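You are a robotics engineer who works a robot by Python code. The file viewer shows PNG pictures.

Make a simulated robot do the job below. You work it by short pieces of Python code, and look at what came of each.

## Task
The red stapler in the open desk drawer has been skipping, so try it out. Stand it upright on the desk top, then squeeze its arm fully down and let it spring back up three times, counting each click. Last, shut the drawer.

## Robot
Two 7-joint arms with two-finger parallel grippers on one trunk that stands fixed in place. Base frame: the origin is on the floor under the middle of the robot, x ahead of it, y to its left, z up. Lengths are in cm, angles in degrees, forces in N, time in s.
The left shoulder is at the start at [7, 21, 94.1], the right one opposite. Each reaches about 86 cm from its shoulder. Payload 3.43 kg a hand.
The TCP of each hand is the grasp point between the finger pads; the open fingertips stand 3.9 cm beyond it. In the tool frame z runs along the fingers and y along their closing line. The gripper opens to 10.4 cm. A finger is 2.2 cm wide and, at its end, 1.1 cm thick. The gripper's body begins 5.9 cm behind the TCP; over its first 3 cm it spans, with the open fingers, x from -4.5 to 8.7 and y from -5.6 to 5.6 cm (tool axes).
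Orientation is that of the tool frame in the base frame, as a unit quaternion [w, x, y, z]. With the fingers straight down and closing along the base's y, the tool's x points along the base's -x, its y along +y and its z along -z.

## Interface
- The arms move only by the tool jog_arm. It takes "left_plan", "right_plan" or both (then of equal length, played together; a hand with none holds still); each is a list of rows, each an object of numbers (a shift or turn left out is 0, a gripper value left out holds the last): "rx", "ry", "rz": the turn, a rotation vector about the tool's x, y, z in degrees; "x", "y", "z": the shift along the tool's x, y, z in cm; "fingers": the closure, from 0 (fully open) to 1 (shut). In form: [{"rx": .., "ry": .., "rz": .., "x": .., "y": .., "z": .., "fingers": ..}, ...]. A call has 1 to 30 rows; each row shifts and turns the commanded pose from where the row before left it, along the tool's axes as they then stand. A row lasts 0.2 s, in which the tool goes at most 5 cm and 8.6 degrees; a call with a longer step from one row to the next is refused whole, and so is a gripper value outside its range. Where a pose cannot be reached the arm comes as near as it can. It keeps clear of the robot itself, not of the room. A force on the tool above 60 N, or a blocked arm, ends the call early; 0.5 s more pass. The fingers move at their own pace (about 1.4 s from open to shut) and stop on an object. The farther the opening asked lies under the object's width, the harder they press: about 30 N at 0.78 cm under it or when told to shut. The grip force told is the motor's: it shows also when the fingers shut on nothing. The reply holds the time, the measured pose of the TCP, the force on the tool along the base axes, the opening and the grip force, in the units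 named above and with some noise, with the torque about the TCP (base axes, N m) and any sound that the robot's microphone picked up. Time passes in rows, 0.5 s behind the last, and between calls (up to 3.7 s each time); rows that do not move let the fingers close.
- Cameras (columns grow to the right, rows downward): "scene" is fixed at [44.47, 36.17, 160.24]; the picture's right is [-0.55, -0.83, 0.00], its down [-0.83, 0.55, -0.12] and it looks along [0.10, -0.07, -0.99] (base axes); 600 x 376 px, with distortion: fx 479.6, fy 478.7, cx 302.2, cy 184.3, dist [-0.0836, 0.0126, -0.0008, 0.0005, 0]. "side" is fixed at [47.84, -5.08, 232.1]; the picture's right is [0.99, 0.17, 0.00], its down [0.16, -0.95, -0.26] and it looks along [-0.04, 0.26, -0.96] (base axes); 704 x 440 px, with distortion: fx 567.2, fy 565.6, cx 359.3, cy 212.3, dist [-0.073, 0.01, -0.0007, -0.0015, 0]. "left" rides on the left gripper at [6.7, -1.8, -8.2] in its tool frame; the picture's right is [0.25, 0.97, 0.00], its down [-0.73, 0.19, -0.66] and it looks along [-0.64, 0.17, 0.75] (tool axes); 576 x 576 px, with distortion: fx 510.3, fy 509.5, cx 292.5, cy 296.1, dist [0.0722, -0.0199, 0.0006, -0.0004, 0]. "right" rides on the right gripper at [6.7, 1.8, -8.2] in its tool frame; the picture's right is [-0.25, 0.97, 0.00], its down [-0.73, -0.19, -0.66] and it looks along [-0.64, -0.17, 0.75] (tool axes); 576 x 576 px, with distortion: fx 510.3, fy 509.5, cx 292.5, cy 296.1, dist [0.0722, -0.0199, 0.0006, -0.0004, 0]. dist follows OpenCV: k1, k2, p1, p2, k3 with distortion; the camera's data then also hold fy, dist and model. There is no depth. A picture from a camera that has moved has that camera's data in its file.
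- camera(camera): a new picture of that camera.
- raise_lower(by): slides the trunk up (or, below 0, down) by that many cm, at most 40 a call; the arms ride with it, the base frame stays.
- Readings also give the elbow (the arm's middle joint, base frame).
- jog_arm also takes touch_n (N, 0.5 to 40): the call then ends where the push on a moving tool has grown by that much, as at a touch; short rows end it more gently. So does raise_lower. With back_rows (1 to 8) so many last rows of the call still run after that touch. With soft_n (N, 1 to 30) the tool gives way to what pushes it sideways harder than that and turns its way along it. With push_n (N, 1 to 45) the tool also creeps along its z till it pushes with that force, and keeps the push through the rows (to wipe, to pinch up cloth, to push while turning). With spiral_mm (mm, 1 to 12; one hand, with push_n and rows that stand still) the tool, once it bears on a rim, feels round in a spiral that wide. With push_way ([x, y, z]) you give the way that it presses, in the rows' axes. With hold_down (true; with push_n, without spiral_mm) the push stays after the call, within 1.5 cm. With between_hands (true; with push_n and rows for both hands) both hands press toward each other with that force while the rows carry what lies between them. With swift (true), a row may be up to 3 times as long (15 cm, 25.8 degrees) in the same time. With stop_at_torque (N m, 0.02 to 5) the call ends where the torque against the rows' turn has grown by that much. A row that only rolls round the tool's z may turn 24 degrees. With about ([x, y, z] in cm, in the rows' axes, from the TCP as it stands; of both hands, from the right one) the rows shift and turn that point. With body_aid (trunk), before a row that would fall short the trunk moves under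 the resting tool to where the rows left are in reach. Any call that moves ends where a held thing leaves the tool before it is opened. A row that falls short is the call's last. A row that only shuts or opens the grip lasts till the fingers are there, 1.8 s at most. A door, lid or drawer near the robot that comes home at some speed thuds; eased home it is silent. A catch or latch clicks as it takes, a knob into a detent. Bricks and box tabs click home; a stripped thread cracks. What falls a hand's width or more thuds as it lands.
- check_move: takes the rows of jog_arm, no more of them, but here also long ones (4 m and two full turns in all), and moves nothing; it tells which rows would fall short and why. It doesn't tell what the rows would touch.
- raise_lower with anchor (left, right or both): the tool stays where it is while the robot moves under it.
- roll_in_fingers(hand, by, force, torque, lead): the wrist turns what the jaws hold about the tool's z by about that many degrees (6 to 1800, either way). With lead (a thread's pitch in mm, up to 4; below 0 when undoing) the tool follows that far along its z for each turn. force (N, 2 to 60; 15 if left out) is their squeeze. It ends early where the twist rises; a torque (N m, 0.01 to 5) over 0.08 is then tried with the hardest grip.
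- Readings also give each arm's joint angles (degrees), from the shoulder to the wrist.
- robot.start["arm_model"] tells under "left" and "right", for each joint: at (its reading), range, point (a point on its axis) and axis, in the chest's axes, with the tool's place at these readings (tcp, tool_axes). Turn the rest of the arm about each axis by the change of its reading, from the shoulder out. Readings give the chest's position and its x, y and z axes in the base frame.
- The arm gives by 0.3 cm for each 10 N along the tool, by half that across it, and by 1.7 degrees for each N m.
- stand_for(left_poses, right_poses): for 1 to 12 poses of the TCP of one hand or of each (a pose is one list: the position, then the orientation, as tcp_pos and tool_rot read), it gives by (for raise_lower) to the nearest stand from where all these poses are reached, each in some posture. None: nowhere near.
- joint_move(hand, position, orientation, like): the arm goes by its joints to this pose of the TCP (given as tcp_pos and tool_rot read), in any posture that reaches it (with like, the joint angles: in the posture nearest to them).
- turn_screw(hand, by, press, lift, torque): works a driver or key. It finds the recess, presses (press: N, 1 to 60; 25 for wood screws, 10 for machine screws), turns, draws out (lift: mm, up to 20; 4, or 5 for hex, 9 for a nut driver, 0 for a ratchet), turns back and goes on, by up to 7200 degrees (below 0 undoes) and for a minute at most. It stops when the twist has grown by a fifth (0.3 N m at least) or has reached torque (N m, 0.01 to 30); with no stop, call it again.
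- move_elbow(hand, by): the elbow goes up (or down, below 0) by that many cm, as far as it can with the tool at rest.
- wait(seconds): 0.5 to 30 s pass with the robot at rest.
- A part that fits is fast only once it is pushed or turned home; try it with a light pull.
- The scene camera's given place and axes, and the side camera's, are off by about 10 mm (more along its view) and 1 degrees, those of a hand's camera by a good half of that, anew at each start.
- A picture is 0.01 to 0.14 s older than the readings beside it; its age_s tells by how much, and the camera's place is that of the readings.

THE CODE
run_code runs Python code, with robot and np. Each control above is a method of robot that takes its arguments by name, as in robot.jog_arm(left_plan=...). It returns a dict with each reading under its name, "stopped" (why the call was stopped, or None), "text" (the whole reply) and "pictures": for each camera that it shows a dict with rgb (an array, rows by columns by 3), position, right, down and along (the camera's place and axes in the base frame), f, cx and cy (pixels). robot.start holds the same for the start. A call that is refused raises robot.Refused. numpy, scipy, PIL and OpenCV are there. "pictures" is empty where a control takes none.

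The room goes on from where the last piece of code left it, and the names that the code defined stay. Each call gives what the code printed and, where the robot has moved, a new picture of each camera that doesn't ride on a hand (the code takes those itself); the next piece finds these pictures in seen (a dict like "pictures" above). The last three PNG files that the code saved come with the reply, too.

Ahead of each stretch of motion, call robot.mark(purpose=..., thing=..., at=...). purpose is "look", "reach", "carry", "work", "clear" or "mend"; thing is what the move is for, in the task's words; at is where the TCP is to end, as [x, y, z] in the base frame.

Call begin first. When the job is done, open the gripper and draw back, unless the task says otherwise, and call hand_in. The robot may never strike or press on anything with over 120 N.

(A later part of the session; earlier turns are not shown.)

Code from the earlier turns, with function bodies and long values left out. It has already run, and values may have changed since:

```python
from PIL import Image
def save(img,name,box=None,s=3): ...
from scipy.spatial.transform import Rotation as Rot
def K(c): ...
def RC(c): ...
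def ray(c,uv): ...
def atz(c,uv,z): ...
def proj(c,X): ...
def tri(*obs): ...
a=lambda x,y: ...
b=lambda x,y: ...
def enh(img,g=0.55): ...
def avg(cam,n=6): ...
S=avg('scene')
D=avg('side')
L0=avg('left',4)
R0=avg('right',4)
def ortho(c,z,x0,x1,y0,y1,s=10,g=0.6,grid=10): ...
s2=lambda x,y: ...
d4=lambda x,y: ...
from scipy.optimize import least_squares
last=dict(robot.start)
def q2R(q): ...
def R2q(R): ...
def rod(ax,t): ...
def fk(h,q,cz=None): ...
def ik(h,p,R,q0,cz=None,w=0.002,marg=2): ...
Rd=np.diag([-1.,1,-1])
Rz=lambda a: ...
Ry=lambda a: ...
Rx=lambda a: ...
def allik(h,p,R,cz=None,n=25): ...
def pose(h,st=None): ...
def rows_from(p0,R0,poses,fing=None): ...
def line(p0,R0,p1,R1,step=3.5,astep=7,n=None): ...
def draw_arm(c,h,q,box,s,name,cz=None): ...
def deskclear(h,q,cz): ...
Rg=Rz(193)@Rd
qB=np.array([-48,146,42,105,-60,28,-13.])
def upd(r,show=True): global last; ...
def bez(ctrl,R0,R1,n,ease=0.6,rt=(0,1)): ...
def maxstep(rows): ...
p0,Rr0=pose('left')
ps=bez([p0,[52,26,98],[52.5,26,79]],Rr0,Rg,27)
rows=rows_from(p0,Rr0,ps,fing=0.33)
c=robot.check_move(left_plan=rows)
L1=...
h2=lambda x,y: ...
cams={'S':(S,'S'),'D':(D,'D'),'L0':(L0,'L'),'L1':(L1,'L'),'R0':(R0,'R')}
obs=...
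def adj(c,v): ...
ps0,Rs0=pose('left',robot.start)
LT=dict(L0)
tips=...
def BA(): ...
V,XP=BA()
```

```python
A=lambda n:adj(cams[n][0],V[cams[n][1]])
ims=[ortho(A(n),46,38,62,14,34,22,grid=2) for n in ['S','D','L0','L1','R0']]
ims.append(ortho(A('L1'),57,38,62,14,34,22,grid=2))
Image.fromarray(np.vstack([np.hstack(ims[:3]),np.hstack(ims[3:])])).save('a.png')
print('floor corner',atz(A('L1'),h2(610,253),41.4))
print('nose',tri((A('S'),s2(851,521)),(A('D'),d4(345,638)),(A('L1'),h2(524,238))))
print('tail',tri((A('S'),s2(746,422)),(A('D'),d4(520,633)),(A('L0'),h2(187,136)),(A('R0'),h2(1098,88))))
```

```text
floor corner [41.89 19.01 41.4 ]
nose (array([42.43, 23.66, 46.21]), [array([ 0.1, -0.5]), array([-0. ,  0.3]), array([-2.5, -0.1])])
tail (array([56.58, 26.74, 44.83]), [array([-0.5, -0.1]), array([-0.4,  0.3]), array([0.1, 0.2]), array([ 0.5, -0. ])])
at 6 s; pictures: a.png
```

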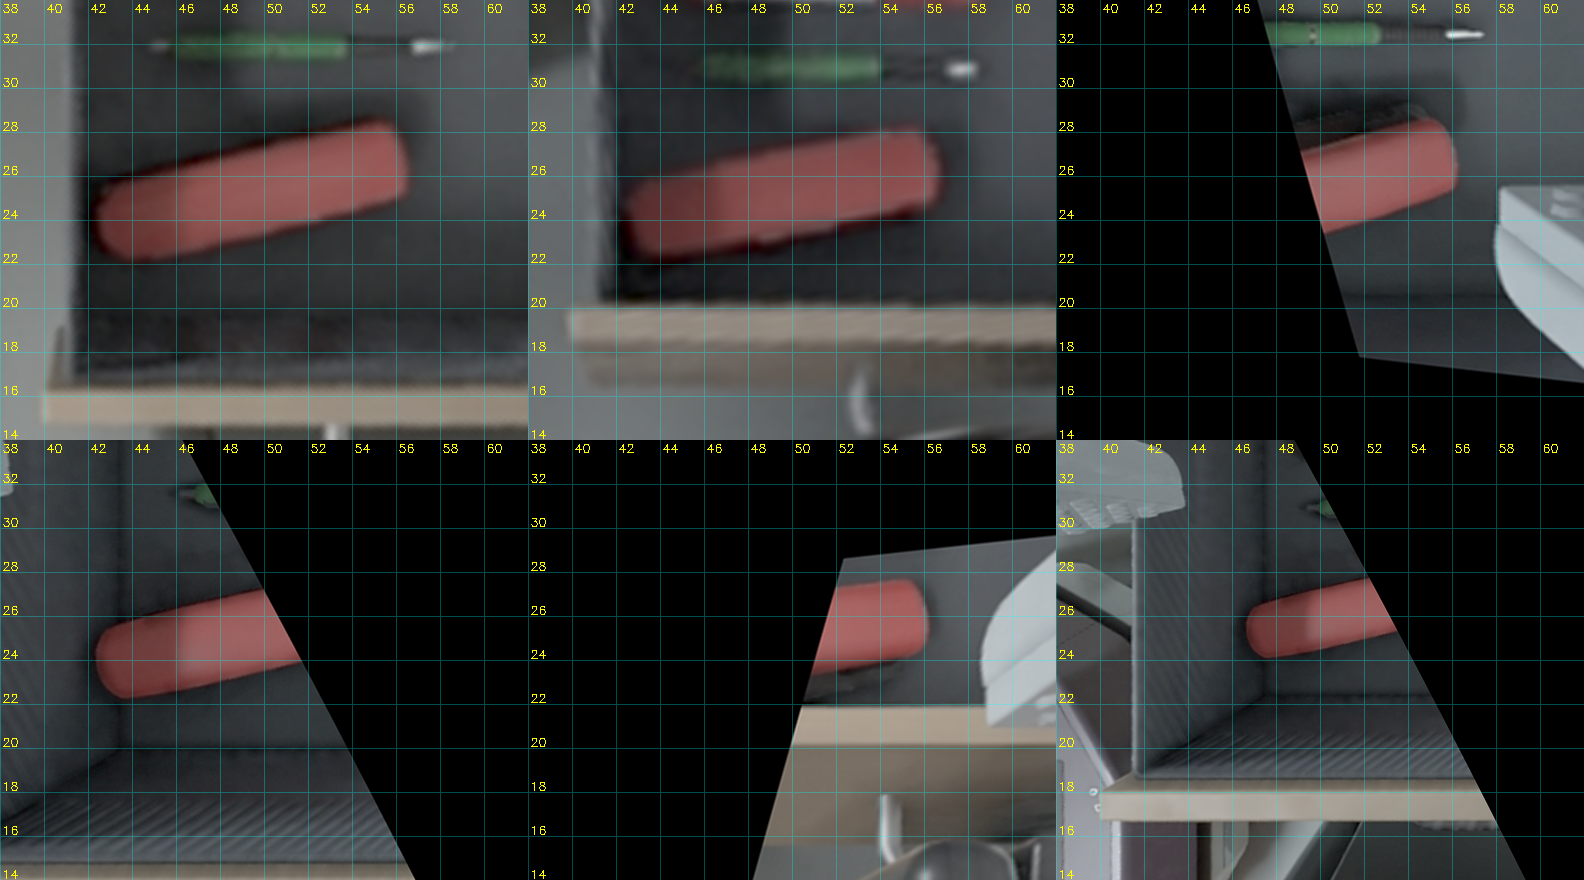

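```python
print(atz(A('S'),s2(702,695),73.6),atz(A('D'),d4(0,248),73.6))
for cz in [76,75,74,73,72]:
    q,e=ik('left',np.array([51.9,26.4,46.2]),Rg,last['left_joint angles'],cz,marg=0.5)
    print(cz,q.round(0),round(e,2),fk('left',q,cz)[2][3:6].round(1).tolist(),deskclear('left',q,cz))
print(fk('left',last['left_joint angles'])[0])
```

```text
[38.4  43.19 73.6 ] [13.09 43.77 73.6 ]
76 [-65. 146.  40. 100. -51.  14. -14.] 0.87 [[35.9, 38.9, 86.6], [49.5, 26.3, 73.9], [51.2, 27.0, 66.5]] [6.5 8.9 7.8 7. ]
75 [-65. 146.  42. 100. -53.  15. -15.] 0.43 [[35.9, 38.8, 85.7], [49.8, 25.9, 73.7], [51.6, 26.7, 66.3]] [5.9 9.3 8.1 6.6]
74 [-65. 146.  44.  99. -56.  15. -15.] 0.02 [[35.9, 38.8, 84.8], [50.1, 25.5, 73.5], [51.9, 26.4, 66.2]] [5.3 9.6 8.4 6.2]
73 [-65. 145.  47.  99. -59.  15. -16.] 0.0 [[35.7, 39.2, 83.8], [50.1, 25.4, 73.5], [51.9, 26.4, 66.2]] [4.4 9.7 8.4 5.4]
72 [-65. 145.  50.  99. -62.  16. -17.] 0.0 [[35.4, 39.6, 82.8], [50.1, 25.4, 73.4], [51.9, 26.4, 66.2]] [3.6 9.7 8.4 4.6]
[52.26 25.9  79.27]
at 6 s; pictures: none, as the robot has not moved
```

```python
robot.mark(purpose='reach',thing='red stapler',at=[51.9,26.4,46.2])
upd(robot.raise_lower(by=-21.3))
L2=avg('left',3);cams['L2']=(L2,'L');save(enh(L2['rgb']),'a.png',None,2)
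Image.fromarray(np.hstack([ortho(A('L2'),46.3,38,60,14,34,32,grid=2),ortho(A('L1'),46.3,38,60,14,34,32,grid=2)])).save('b.png')
```

```text
time_s: 9.7
left_tcp_pos: [52.49, 25.84, 57.99]
left_tool_rot: [-0.001, 0.993, 0.115, 0.0]
left_contact_force: [0.0, 1.5, 0.4]
left_torque: [0.01, -0.05, 0.0]
left_opening: 6.99
left_grip_force: 0.1
left_joint angles: [-53.2, 146.4, 52.2, 97.0, -71.0, 27.6, -18.8]
left_elbow: [33.08, 38.64, 89.81]
right_tcp_pos: [37.78, 0.44, 80.73]
right_tool_rot: [0.0, -0.001, 1.0, 0.0]
right_contact_force: [0.2, 0.6, 0.1]
right_torque: [-0.02, 0.01, 0.0]
right_opening: 10.41
right_grip_force: 0.1
right_joint angles: [160.8, 3.5, -118.1, 97.4, -54.7, 67.0, -172.2]
right_elbow: [19.79, -20.34, 105.73]
trunk travel left (down, up): [-22.2, 71.8]
chest position: [0.25, 0.16, 72.65]
chest axes: [[1.0, 0.0, -0.0035], [0.0, 1.0, -0.0012], [0.0035, 0.0012, 1.0]]
at 10 s; pictures: scene, side, a.png, b.png
```

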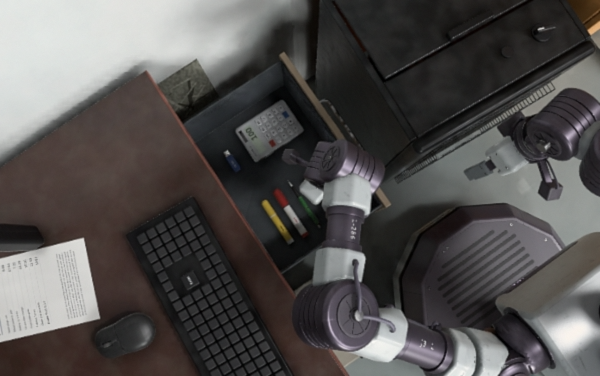

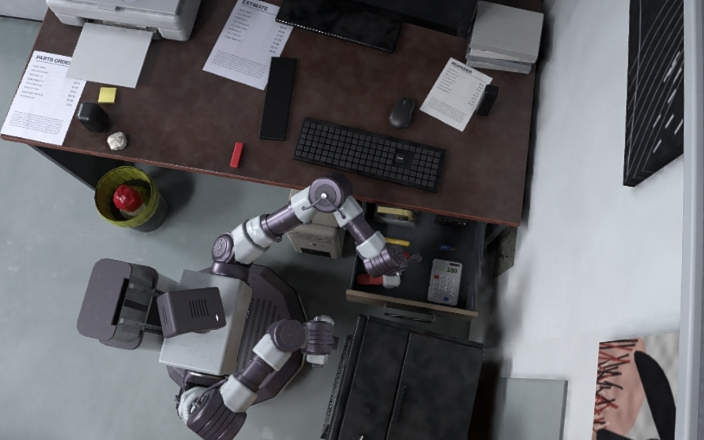

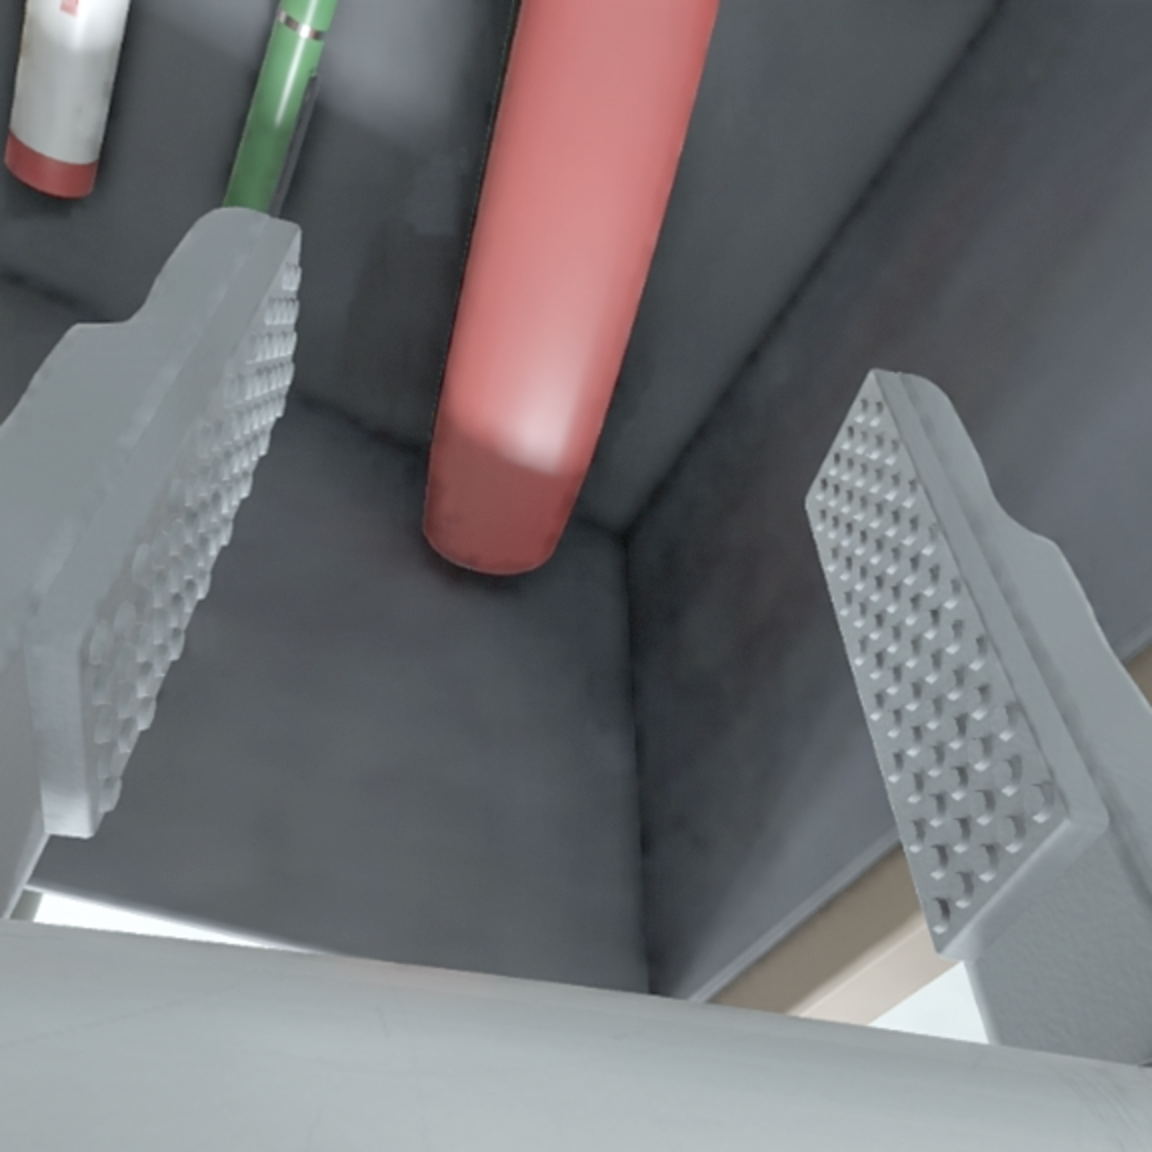

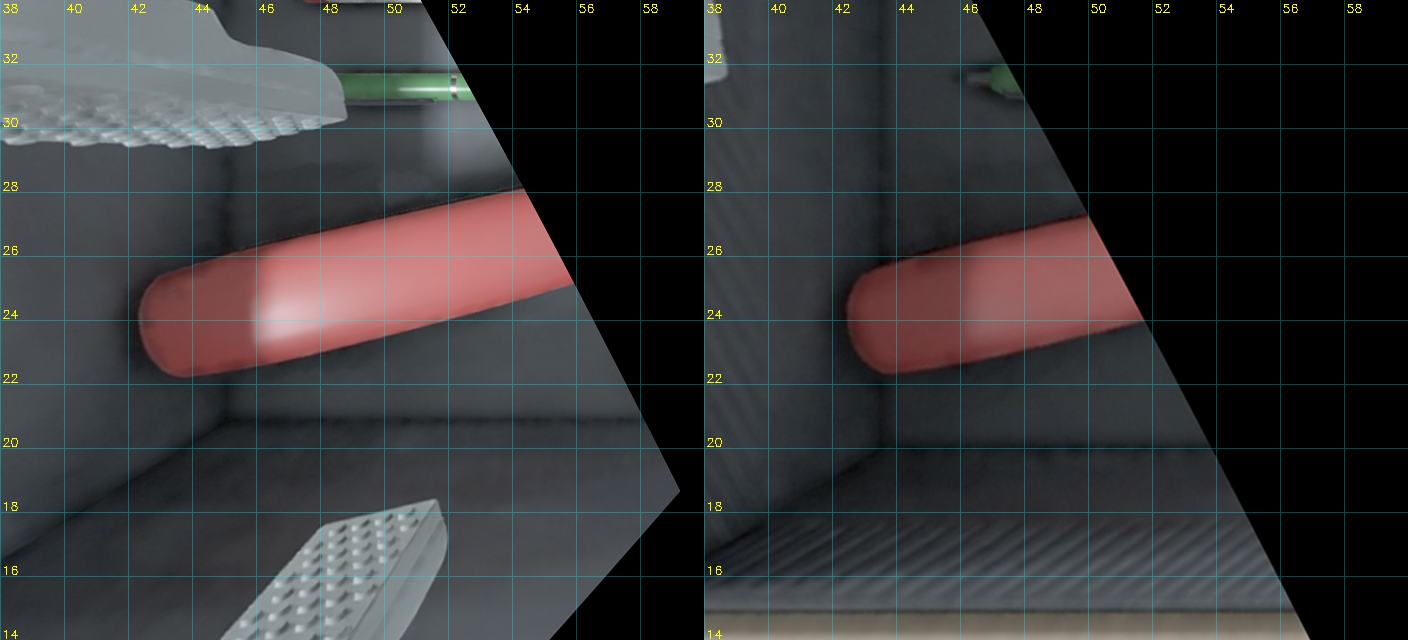

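```python
obs['fcorner']={'L1':h2(610,253),'L2':h2(626,537)}
obs['penband']={'L0':h2(291,43),'L2':h2(300,25)}
obs['nose']={'L1':h2(524,238),'L2':h2(485,574)}
V,XP=BA()
```

```text
{'S': array([ 0.08,  0.09,  0.31, -0.28, -0.39,  0.52]), 'D': array([ 0.13, -0.08, -0.45,  0.46,  0.18, -0.12]), 'L': array([ 0.03,  0.25,  0.04, -0.15,  0.34,  0.07]), 'R': array([ 0.2 ,  0.03,  0.62, -0.21,  0.31,  0.27])} [1.08 0.14 3.9 ] 0.5982182254273112
deskc [87.55 43.51 73.56]
frontR [81.5  17.67 57.76]
frontL [40.55 17.7  57.79]
calcred [68.87 29.79 42.7 ]
usb [70.24 40.65 41.82]
pentip [58.02 31.7  41.71]
penback [45.17 31.77 42.07]
yband [53.81 39.75 42.19]
kbd1 [62.01 48.76 74.99]
kbd2 [63.01 62.53 74.86]
enter [49.75 56.91 75.93]
paper [67.29 69.87 73.61]
cabc [48.57  9.96 73.03]
knob [ 52.17 -14.97  74.18]
wallL [41.62 18.8  56.98]
screw1 [ 14.98 -14.45  24.52]
screw2 [  5.83 -20.21  24.7 ]
screw3 [ -5.18 -20.77  24.55]
screw4 [19.7   6.16 24.46]
screw5 [13.91 15.27 24.49]
screw6 [ 4.28 20.48 24.64]
screw7 [-6.67 19.98 24.62]
pic [90.12 34.14 60.33]
fcorner [42.09 19.   41.76]
penband [50.83 31.79 41.89]
nose [42.73 23.56 46.72]
at 10 s; pictures: none, as the robot has not moved
```

```python
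p0,Rr0=pose('left')
g=np.array([51.6,26.25,46.3])
ps=bez([p0,[51.6,26.4,55],[51.6,26.25,52],g],Rr0,Rg,12,ease=0.4)
rows=rows_from(p0,Rr0,ps,fing=0.42);print(maxstep(rows))
c=robot.check_move(left_plan=rows);print(c['text'])
if 'every row' in c['text']:
    robot.mark(purpose='reach',thing='red stapler',at=g.tolist())
    upd(robot.jog_arm(left_plan=rows,touch_n=7))
    L3=avg('left',3);cams['L3']=(L3,'L');save(enh(L3['rgb']),'a.png',None,2)
```

```text
(np.float64(1.2278998007733144), np.float64(0.023995179540199203))
every row is in reach
time_s: 14.9
left_tcp_pos: [51.79, 26.23, 46.26]
left_tool_rot: [0.0, 0.994, 0.111, -0.001]
left_contact_force: [-0.5, -0.5, -0.3]
left_torque: [0.0, 0.02, -0.04]
left_opening: 6.0
left_grip_force: 0.0
left_joint angles: [-66.1, 144.5, 49.8, 99.9, -61.5, 14.7, -16.2]
left_elbow: [35.59, 39.65, 83.28]
right_tcp_pos: [37.78, 0.44, 80.69]
right_tool_rot: [-0.001, -0.001, 1.0, -0.001]
right_contact_force: [0.0, 0.2, 0.2]
right_torque: [-0.05, 0.01, -0.01]
right_opening: 10.41
right_grip_force: 0.1
right_joint angles: [160.8, 3.5, -118.0, 97.4, -54.7, 67.0, -172.2]
right_elbow: [19.79, -20.34, 105.73]
left joints allow a turn about the tool's z of: [150.0, -180.0]
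trunk travel left (down, up): [-22.2, 71.8]
chest position: [0.25, 0.17, 72.65]
chest axes: [[1.0, 0.0, -0.0036], [0.0, 1.0, -0.0012], [0.0036, 0.0012, 1.0]]
at 15 s; pictures: scene, side, a.png
```

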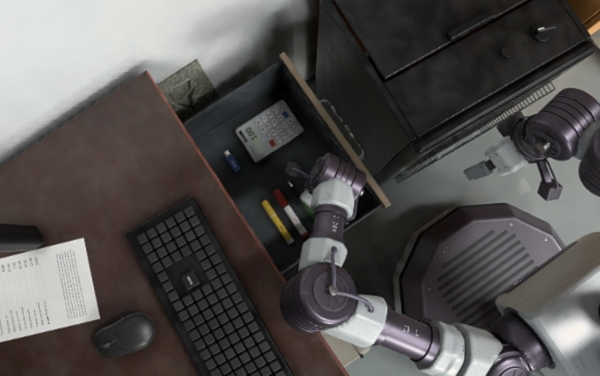

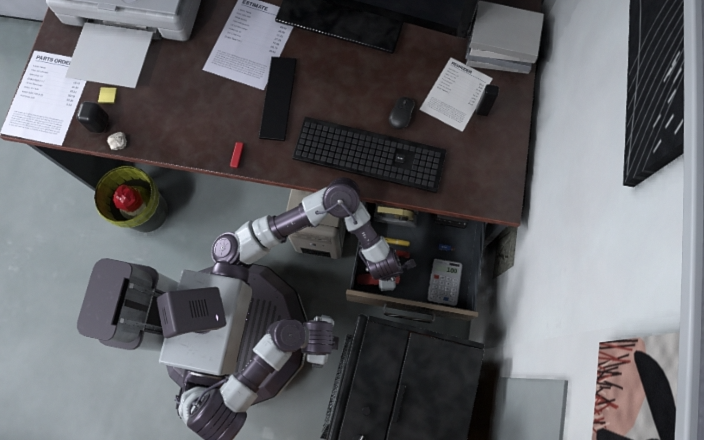

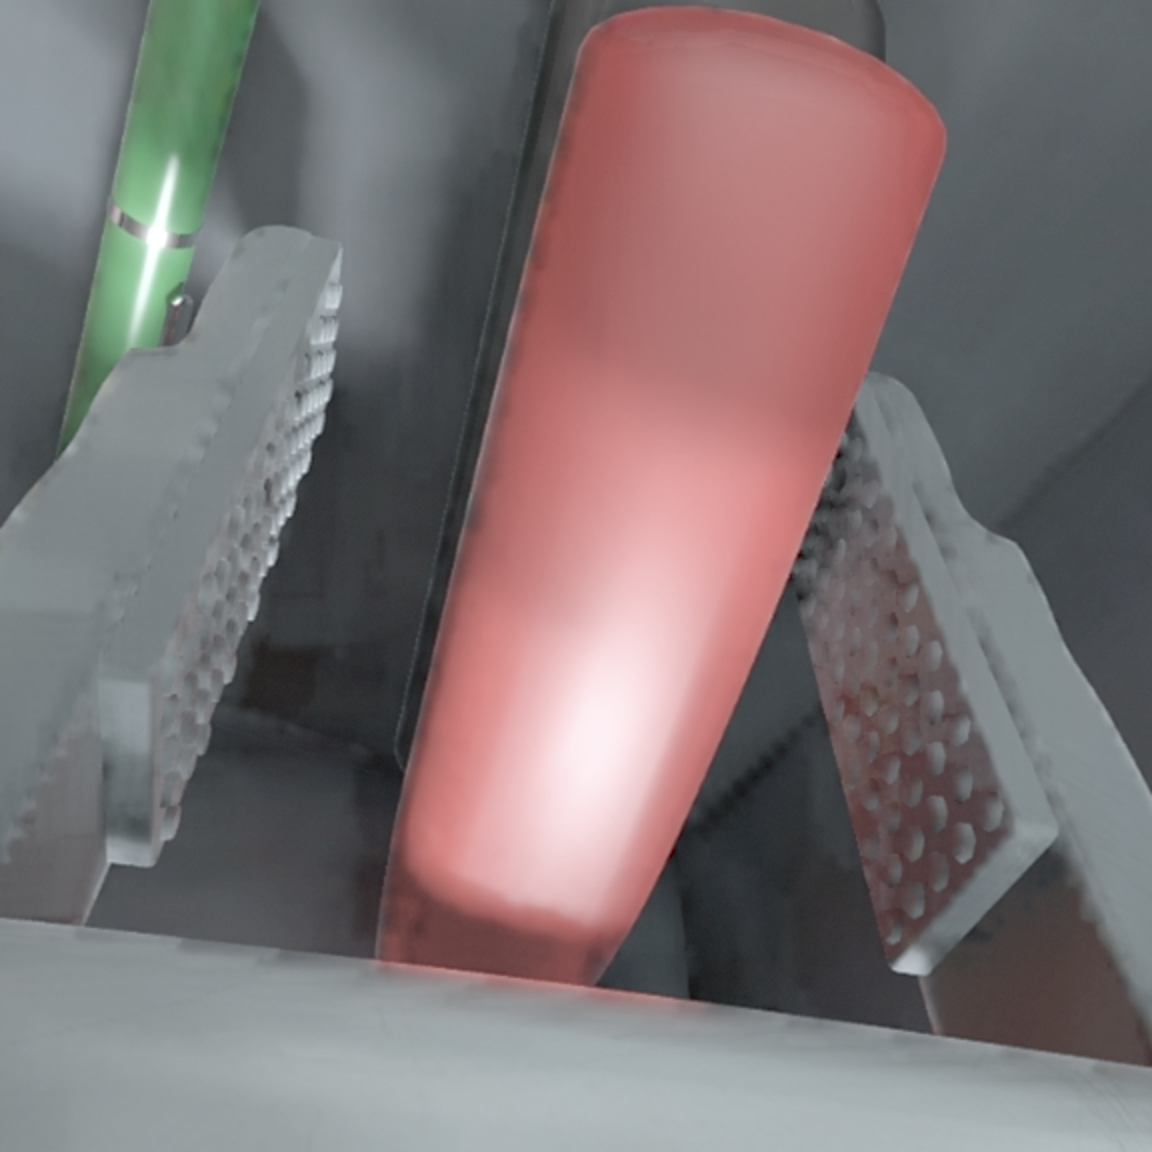

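```python
print(tri((A('L2'),h2(300,25)),(A('L3'),h2(152,235))))
upd(robot.jog_arm(left_plan=[dict(fingers=0.78)]))
L4=avg('left',2);cams['L4']=(L4,'L');save(enh(L4['rgb']),'a.png',None,1.5)
grasp=pose('left')
```

```text
(array([50.94, 31.64, 42.36]), [array([2.3, 2.2]), array([-4.5, -3.3])])
time_s: 15.8
left_tcp_pos: [51.83, 26.25, 46.3]
left_tool_rot: [0.001, 0.994, 0.111, -0.001]
left_contact_force: [0.6, -2.0, 0.9]
left_mean force: [1.0, -0.91, 0.68]
left_torque: [-0.03, 0.01, 0.02]
left_opening: 3.61
left_grip_force: 30.1
left_joint angles: [-66.1, 144.4, 49.8, 99.8, -61.5, 14.8, -16.3]
left_elbow: [35.34, 39.67, 83.37]
right_tcp_pos: [37.79, 0.43, 80.68]
right_tool_rot: [-0.001, -0.001, 1.0, -0.001]
right_contact_force: [0.5, 0.4, -0.6]
right_mean force: [0.23, 0.16, -0.36]
right_torque: [0.02, 0.03, -0.04]
right_opening: 10.41
right_grip_force: 0.0
right_joint angles: [160.8, 3.5, -118.0, 97.4, -54.7, 67.0, -172.2]
right_elbow: [19.79, -20.34, 105.73]
left joints allow a turn about the tool's z of: [150.0, -180.0]
trunk travel left (down, up): [-22.2, 71.8]
chest position: [0.26, 0.16, 72.65]
chest axes: [[1.0, -0.0002, -0.0036], [0.0001, 1.0, -0.0011], [0.0036, 0.0011, 1.0]]
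at 16 s; pictures: scene, side, a.png
```

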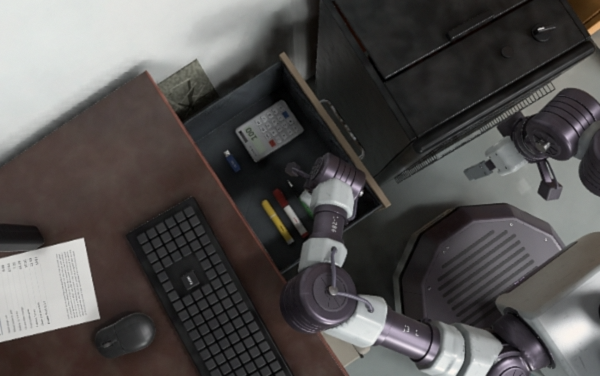

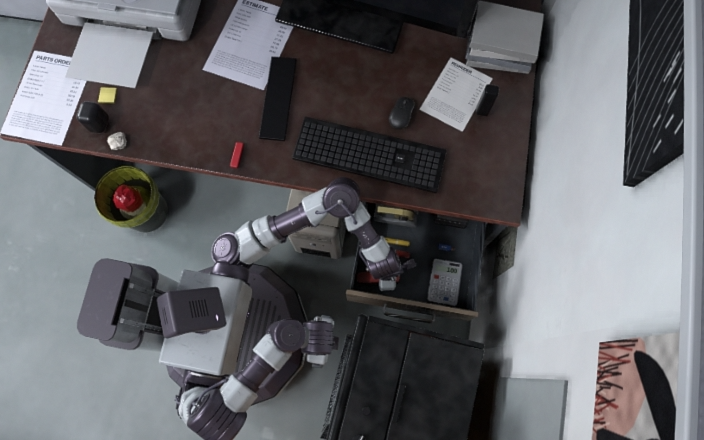

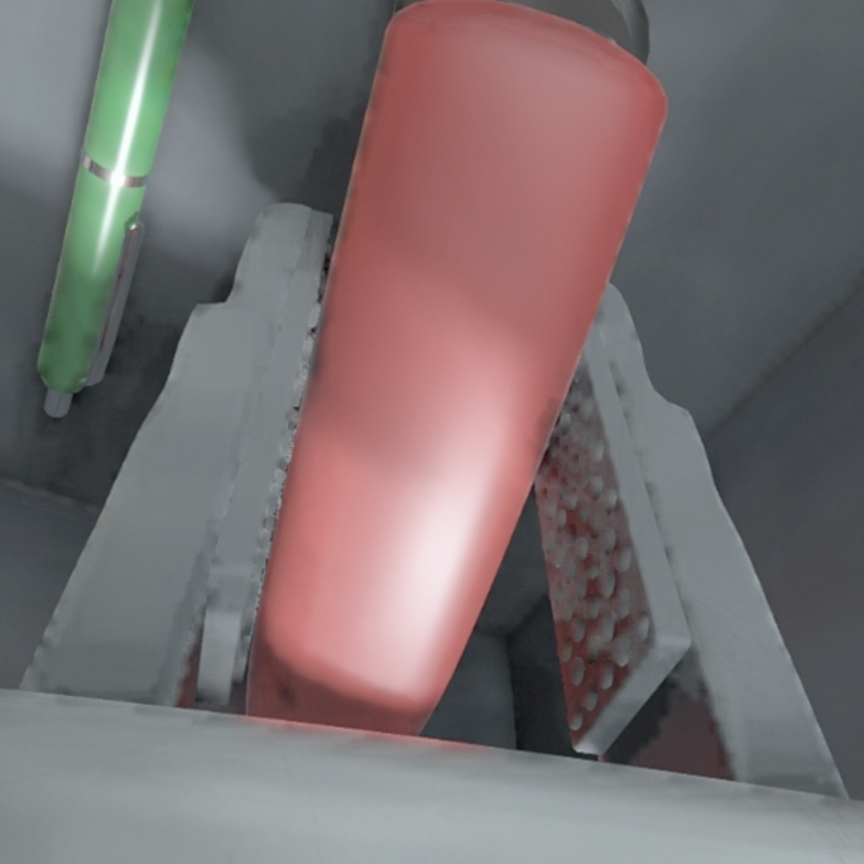

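```python
Image.fromarray(ortho(adj(seen['side'],V['D']),73.6,-10,70,38,105,14,grid=5)).save('a.png')
for cz in [94,98,102]:
    print('cz',cz)
    q=np.array(last['left_joint angles'])
    pa=np.array([53,27.2,51+cz-72.65])
    path=bez([pa,[50,28,89],[30,73,91],[30,73,80.5]],Rg,Rg,12)+[(np.array([30,73,78.3]),Rg),(np.array([30,73,85.]),Rg),(np.array([22.7,71.3,85.]),Rg),(np.array([22.7,71.3,80.]),Rg)]
    for i,(p,R) in enumerate(path):
        q,e=ik('left',p,R,q,cz,marg=.5)
        if i%3==0 or i>11:print('  ',p.round(0),q.round(0),round(e,2),fk('left',q,cz)[2][3].round(0))
def frame(zdir,xhint):
    z=np.array(zdir,float);z/=np.linalg.norm(z);x=np.array(xhint,float);x-=z*(x@z);x/=np.linalg.norm(x);return np.stack([x,np.cross(z,x),z],1)
for cz in [80,88,94,98]:
    Rp=frame([.45,.72,-.5],[0,0,-1])
    q=np.array(last['right_joint angles']);pr=np.array([37.8,.4,cz+8]);print('right',cz)
    t0=np.array([44,15,54.])-3.9*Rp[:,2];t1=t0+[0,31,0]
    for i,(p,R) in enumerate(line(pr,Rd,t0,Rp,n=10)+line(t0,Rp,t1,Rp,n=6)):
        q,e=ik('right',p,R,q,cz,marg=.5)
        if i in(4,9,12,15):print('  ',p.round(0),q.round(0),round(e,2),fk('right',q,cz)[2][3:6].round(0).tolist())
```

```text
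cz 94
   [52. 28. 75.] [-58. 144.  50.  97. -67.  23. -20.] 0.0 [ 34.  40. 108.]
   [47. 37. 83.] [-41. 132.  45. 101. -79.  29. -34.] 0.0 [ 25.  46. 112.]
   [37. 58. 87.] [-13. 125.   5.  84. -83.  35. -76.] 0.0 [ 15.  50. 113.]
   [31. 71. 84.] [ -22.  123.  -14.   54.  -76.   47. -104.] 0.0 [ 17.  51. 110.]
   [30. 73. 78.] [ -25.  117.  -13.   54.  -72.   43. -103.] 0.0 [ 16.  53. 107.]
   [30. 73. 85.] [ -27.  125.  -20.   48.  -73.   57. -107.] 0.0 [ 18.  51. 110.]
   [23. 71. 85.] [   2.  124.  -33.   67.  -76.   42. -105.] 0.0 [  9.  51. 112.]
   [23. 71. 80.] [   8.  119.  -36.   72.  -73.   35. -101.] 0.0 [  7.  53. 110.]
cz 98
   [52. 28. 78.] [-59. 144.  50.  97. -66.  22. -20.] 0.0 [ 34.  40. 112.]
   [47. 37. 85.] [-44. 131.  45. 103. -77.  26. -32.] 0.0 [ 26.  46. 115.]
   [37. 58. 87.] [-14. 119.   8.  87. -83.  29. -73.] 0.0 [ 14.  52. 115.]
   [31. 71. 84.] [ -21.  117.   -9.   57.  -77.   38. -103.] 0.0 [ 16.  53. 111.]
   [30. 73. 78.] [ -26.  112.   -8.   55.  -71.   36. -102.] 0.0 [ 16.  54. 108.]
   [30. 73. 85.] [ -26.  119.  -12.   50.  -76.   46. -107.] 0.0 [ 17.  52. 112.]
   [23. 71. 85.] [   8.  118.  -33.   70.  -78.   34. -104.] 0.0 [  7.  53. 113.]
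   [23. 71. 80.] [  13.  113.  -38.   73.  -74.   29. -100.] 0.0 [  7.  54. 111.]
cz 102
   [52. 28. 81.] [-59. 144.  50.  97. -66.  22. -20.] 0.0 [ 34.  40. 116.]
   [47. 37. 86.] [-47. 130.  45. 104. -74.  23. -31.] 0.0 [ 26.  47. 117.]
   [37. 58. 87.] [-17. 114.  11.  88. -83.  23. -71.] 0.0 [ 14.  53. 115.]
   [31. 71. 84.] [ -23.  112.   -4.   58.  -77.   31. -102.] 0.0 [ 15.  54. 113.]
   [30. 73. 78.] [ -31.  108.   -2.   55.  -69.   32. -101.] 0.0 [ 15.  55. 110.]
   [30. 73. 85.] [ -26.  114.   -6.   52.  -76.   38. -106.] 0.0 [ 16.  54. 113.]
   [23. 71. 85.] [  12.  114.  -37.   72.  -75.   30. -101.] 0.0 [  7.  54. 115.]
   [23. 71. 80.] [ 15. 110. -42.  74. -70.  25. -98.] 0.0 [  7.  55. 112.]
right 80
   [40.  6. 72.] [ 144.    6. -114.  129.  -39.    1. -171.] 0.0 [[29.0, -22.0, 108.0], [30.0, -3.0, 96.0], [32.0, -1.0, 89.0]]
   [42. 12. 56.] [  94.   -8. -112.  136.  -83.  -74. -171.] 6.43 [[42.0, -13.0, 81.0], [26.0, 1.0, 74.0], [26.0, -1.0, 66.0]]
   [42. 28. 56.] [  93.  -22. -105.  118.  -83.  -68. -171.] 9.94 [[39.0, -5.0, 81.0], [24.0, 11.0, 74.0], [24.0, 10.0, 67.0]]
   [42. 43. 56.] [ 103.  -22. -102.  114.  -67.  -57. -171.] 21.18 [[38.0, -5.0, 87.0], [25.0, 12.0, 79.0], [25.0, 13.0, 72.0]]
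right 88
   [40.  6. 76.] [ 139.    3. -116.  131.  -39.   -6. -170.] 0.0 [[31.0, -20.0, 114.0], [30.0, -3.0, 100.0], [32.0, -1.0, 93.0]]
   [42. 12. 56.] [  92.  -22. -141.  127.  -83.  -92. -146.] 6.88 [[39.0, -6.0, 86.0], [24.0, 2.0, 71.0], [26.0, -3.0, 66.0]]
   [42. 28. 56.] [  83.  -22. -114.  115.  -83.  -77. -171.] 12.0 [[38.0, -5.0, 83.0], [24.0, 11.0, 76.0], [23.0, 9.0, 69.0]]
   [42. 43. 56.] [  82.  -22. -105.  112.  -83.  -75. -171.] 23.29 [[38.0, -5.0, 83.0], [24.0, 13.0, 79.0], [23.0, 11.0, 72.0]]
right 94
   [40.  6. 79.] [ 135.    1. -118.  132.  -39.  -12. -170.] 0.0 [[33.0, -19.0, 118.0], [31.0, -2.0, 103.0], [32.0, -1.0, 96.0]]
   [42. 12. 56.] [  82.  -22. -146.  120.  -83.  -97. -147.] 8.16 [[39.0, -6.0, 87.0], [24.0, 2.0, 72.0], [25.0, -4.0, 67.0]]
   [42. 28. 56.] [  76.  -22. -120.  111.  -83.  -83. -171.] 14.02 [[37.0, -5.0, 85.0], [23.0, 11.0, 77.0], [22.0, 8.0, 70.0]]
   [42. 43. 56.] [  75.  -22. -110.  109.  -83.  -81. -171.] 25.13 [[37.0, -5.0, 85.0], [24.0, 13.0, 80.0], [22.0, 11.0, 73.0]]
right 98
   [40.  6. 81.] [ 132.   -0. -120.  132.  -39.  -16. -170.] 0.0 [[34.0, -18.0, 121.0], [31.0, -2.0, 105.0], [32.0, -1.0, 98.0]]
   [42. 12. 56.] [  77.  -22. -146.  115.  -83.  -96. -150.] 9.42 [[38.0, -6.0, 88.0], [23.0, 3.0, 73.0], [24.0, -3.0, 68.0]]
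   [42. 28. 56.] [  71.  -22. -123.  108.  -83.  -86. -171.] 15.57 [[37.0, -5.0, 86.0], [23.0, 11.0, 78.0], [21.0, 7.0, 72.0]]
   [42. 43. 56.] [  71.  -22. -114.  107.  -83.  -84. -171.] 26.5 [[37.0, -5.0, 86.0], [23.0, 13.0, 82.0], [21.0, 10.0, 75.0]]
at 16 s; pictures: a.png
```

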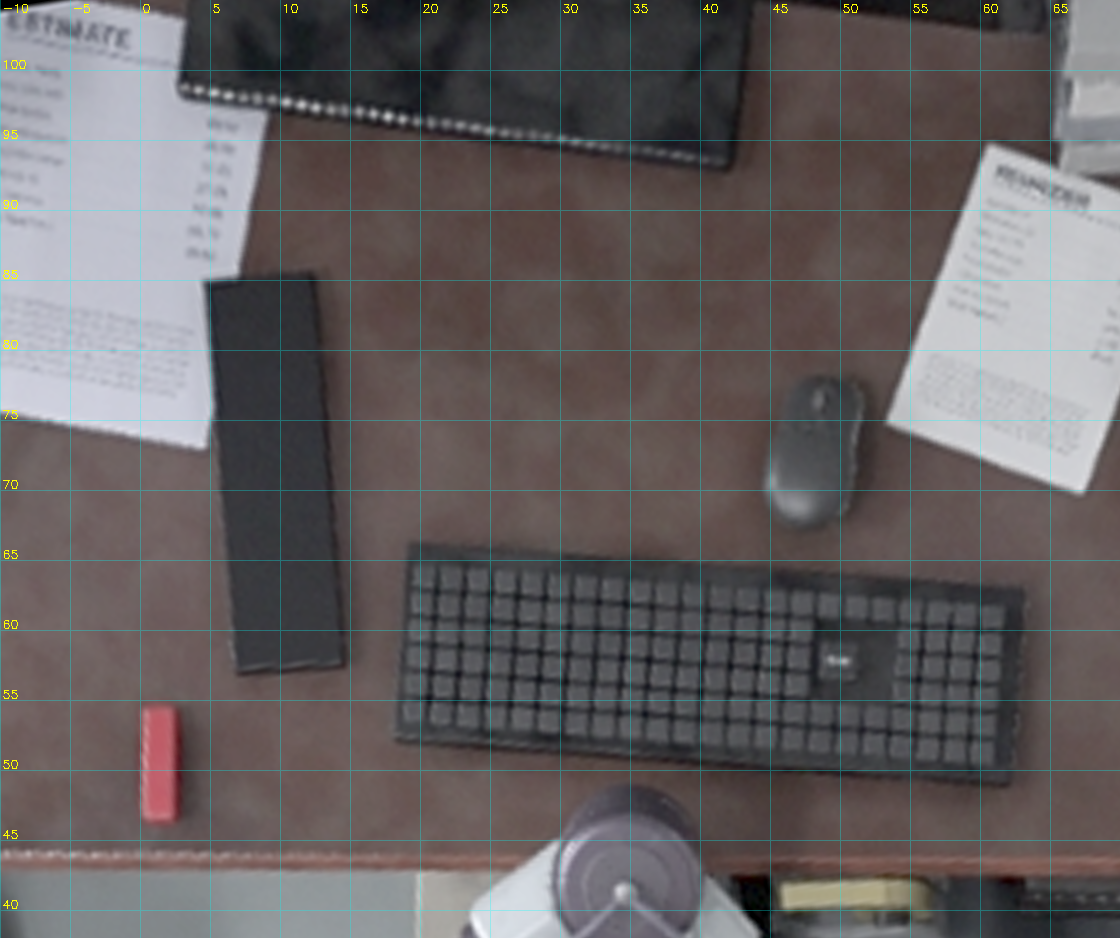

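```python
save(enh(D['rgb'],.45),'a.png',(470,205,530,275),12)
save(enh(D['rgb'],.45),'b.png',(320,185,400,260),12)
save(enh(D['rgb'],.45),'c.png',(0,120,140,220),7)
for uv in [d4(862,505),d4(862,490)]: print(atz(A('D'),uv,0))
print(atz(A('D'),(96,190),0))
```

```text
[92.27 54.07  0.  ]
[92.09 55.68  0.  ]
[-77.18  49.53   0.  ]
at 16 s; pictures: a.png, b.png, c.png
```

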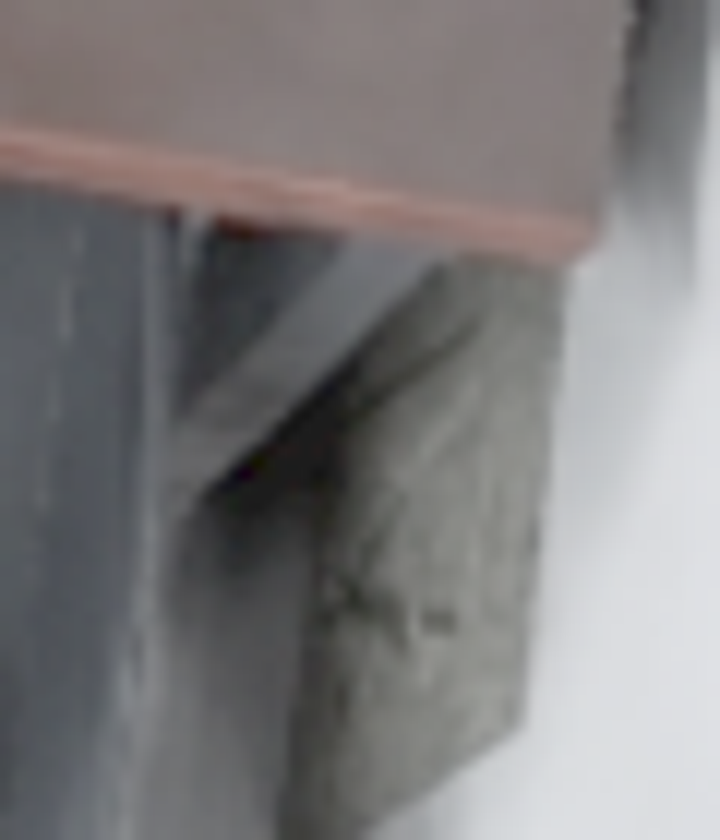

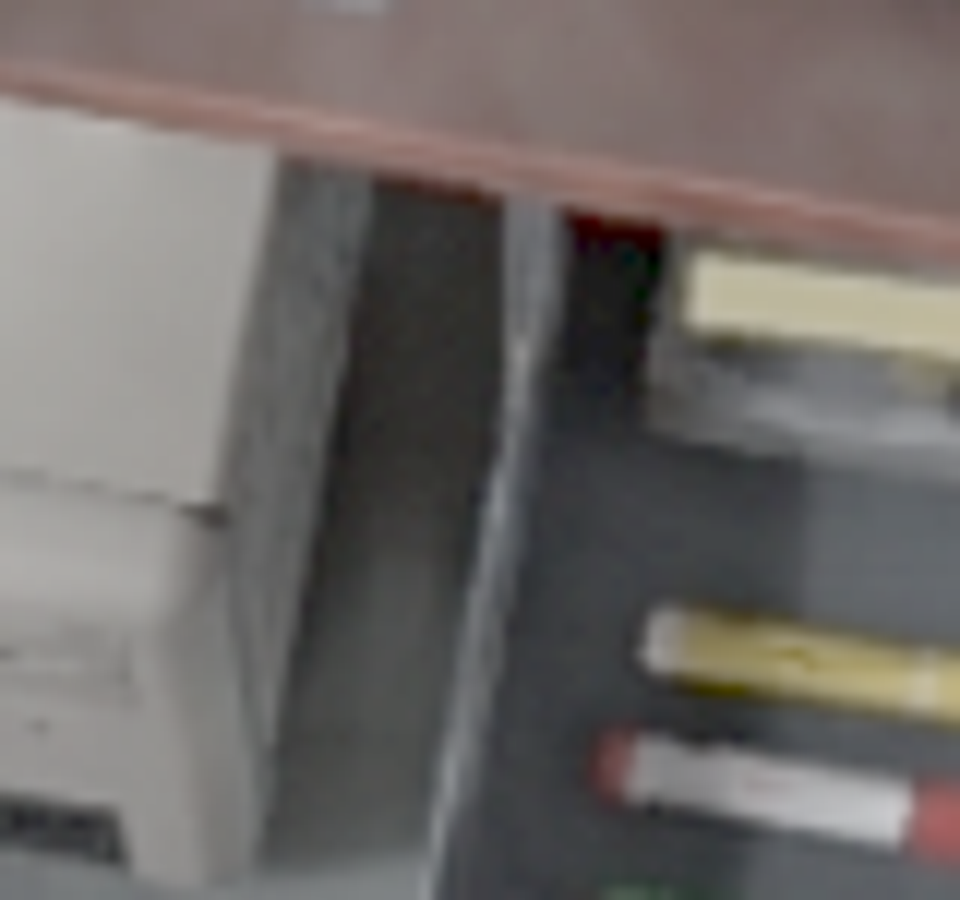

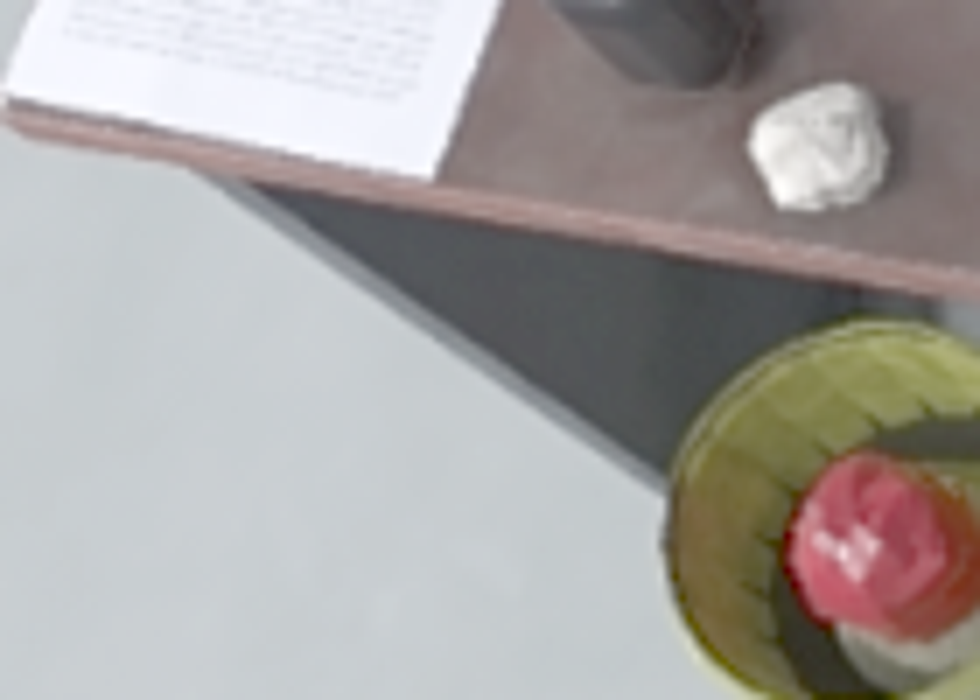

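```python
robot.mark(purpose='carry',thing='red stapler',at=[31,73,78.3])
p0,Rr0=pose('left')
ps=bez([p0,p0+[0.2,0.2,2.5],p0+[1.3,1.0,4],p0+[1.3,1.0,8]],Rr0,Rr0,6)
r=upd(robot.jog_arm(left_plan=rows_from(p0,Rr0,ps)),False)
print(r['stopped'],r['left_tcp_pos'],r['left_contact_force'],r['left_opening'],r['left_grip_force'])
if r['stopped'] is None and r['left_opening']>3.2:
    upd(robot.raise_lower(by=26))
L5=avg('left',2);save(enh(L5['rgb']),'a.png',None,1.5)
```

```text
None [52.87, 27.34, 54.14] [0.5, 0.0, -2.3] 3.61 30.3
time_s: 21.2
left_tcp_pos: [52.79, 27.28, 80.03]
left_tool_rot: [0.0, 0.994, 0.111, -0.001]
left_contact_force: [-0.2, 0.2, -2.4]
left_torque: [-0.03, -0.04, -0.02]
left_opening: 3.61
left_grip_force: 29.8
left_joint angles: [-57.2, 144.7, 50.8, 96.7, -68.3, 23.9, -20.6]
left_elbow: [33.5, 39.44, 113.44]
right_tcp_pos: [37.75, 0.54, 106.6]
right_tool_rot: [-0.001, -0.001, 1.0, -0.001]
right_contact_force: [0.6, 0.7, -0.9]
right_torque: [0.0, 0.01, 0.01]
right_opening: 10.41
right_grip_force: 0.0
right_joint angles: [160.8, 3.6, -117.9, 97.7, -54.5, 66.9, -171.8]
right_elbow: [20.07, -20.54, 131.9]
trunk travel left (down, up): [-48.2, 45.8]
chest position: [0.31, 0.12, 98.9]
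chest axes: [[1.0, 0.0, -0.0038], [0.0, 1.0, -0.0015], [0.0038, 0.0015, 1.0]]
at 21 s; pictures: scene, side, a.png
```

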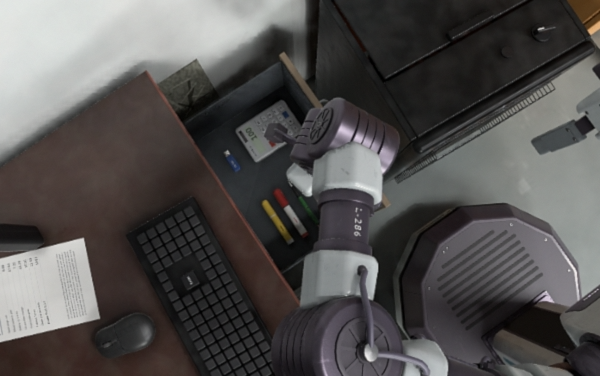

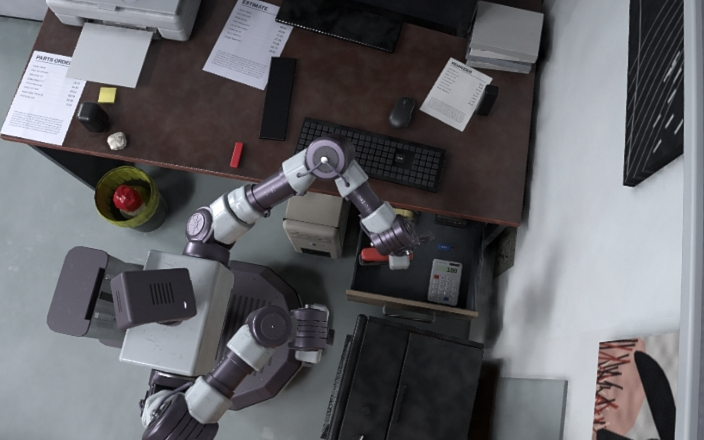

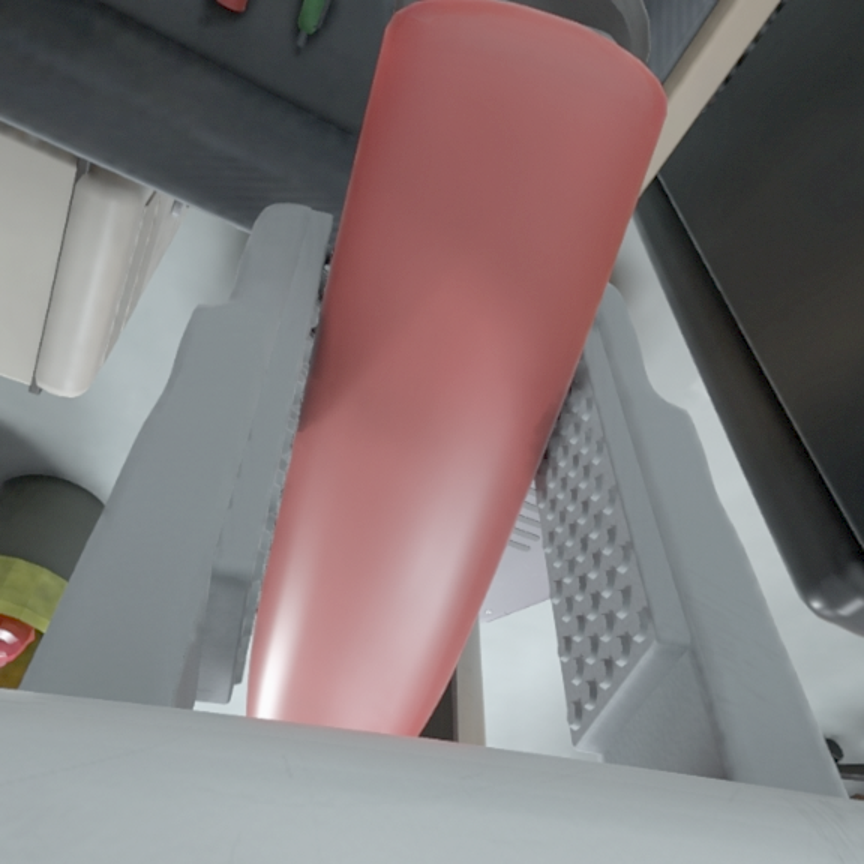

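```python
robot.mark(purpose='carry',thing='red stapler',at=[30,73,78.3])
p0,Rr0=pose('left')
ps=bez([p0,[50,29,90],[38,50,88],[30,73,90],[30,73,80.5]],Rr0,Rr0,22,ease=0.7)
rows=rows_from(p0,Rr0,ps);print(maxstep(rows),[p.round(0).tolist() for p,_ in ps[::2]])
c=robot.check_move(left_plan=rows+[dict(z=3)]);print(c['text'])
if 'every row' in c['text']:
    r=upd(robot.jog_arm(left_plan=rows))
    if r['stopped'] is None and np.linalg.norm(np.array(r['left_tcp_pos'])-[30,73,80.5])<1:
        upd(robot.jog_arm(left_plan=[dict(z=0.4)]*3+[dict(z=0.15)]*14,touch_n=4))
    L6=avg('left',2);save(enh(L6['rgb']),'a.png',None,1.5)
```

```text
(np.float64(4.518073285634583), np.float64(0.0)) [[53.0, 27.0, 81.0], [52.0, 28.0, 83.0], [50.0, 31.0, 85.0], [47.0, 36.0, 87.0], [43.0, 43.0, 88.0], [39.0, 51.0, 88.0], [36.0, 59.0, 88.0], [33.0, 65.0, 87.0], [31.0, 70.0, 85.0], [30.0, 72.0, 83.0], [30.0, 73.0, 81.0]]
every row is in reach
time_s: 26.4
left_tcp_pos: [30.06, 73.09, 80.42]
left_tool_rot: [0.001, 0.994, 0.11, -0.001]
left_contact_force: [0.3, -0.2, -2.4]
left_torque: [-0.01, -0.06, 0.0]
left_opening: 3.61
left_grip_force: 29.9
left_joint angles: [-22.0, 117.9, -21.4, 61.3, -60.0, 43.7, -93.6]
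left_elbow: [15.54, 53.26, 112.11]
right_tcp_pos: [37.74, 0.54, 106.64]
right_tool_rot: [-0.001, -0.001, 1.0, -0.001]
right_contact_force: [0.5, 0.1, -0.1]
right_torque: [0.0, 0.0, -0.03]
right_opening: 10.41
right_grip_force: 0.0
right_joint angles: [160.8, 3.8, -118.1, 97.7, -54.5, 66.9, -172.1]
right_elbow: [20.07, -20.47, 132.01]
left joints allow a turn about the tool's z of: [170.0, -280.0]
trunk travel left (down, up): [-48.2, 45.8]
chest position: [0.23, 0.37, 98.67]
chest axes: [[1.0, 0.0, -0.0026], [0.0, 1.0, -0.0031], [0.0026, 0.0031, 1.0]]
time_s: 29.1
left_tcp_pos: [30.12, 73.09, 78.7]
left_tool_rot: [0.0, 0.994, 0.109, -0.004]
left_contact_force: [-0.4, -0.2, -0.5]
left_torque: [-0.03, 0.14, 0.02]
left_opening: 3.61
left_grip_force: 29.6
left_joint angles: [-23.9, 116.5, -20.4, 61.6, -58.4, 42.3, -92.5]
left_elbow: [15.63, 53.12, 111.37]
right_tcp_pos: [37.73, 0.52, 106.64]
right_tool_rot: [-0.001, -0.001, 1.0, -0.001]
right_contact_force: [-0.4, -0.7, 0.4]
right_torque: [-0.01, 0.01, 0.0]
right_opening: 10.41
right_grip_force: 0.0
right_joint angles: [160.8, 3.7, -118.2, 97.7, -54.5, 66.9, -172.1]
right_elbow: [20.03, -20.61, 132.09]
left joints allow a turn about the tool's z of: [170.0, -280.0]
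trunk travel left (down, up): [-48.3, 45.7]
chest position: [0.21, 0.34, 98.67]
chest axes: [[1.0, 0.0, -0.0025], [0.0, 1.0, -0.0028], [0.0025, 0.0028, 1.0]]
stopped in row 11 (left hand): the force on the tool changed by as much as was asked; the commanded pose now lies on the row's line, as far along as the tool got
at 29 s; pictures: scene, side, a.png
```

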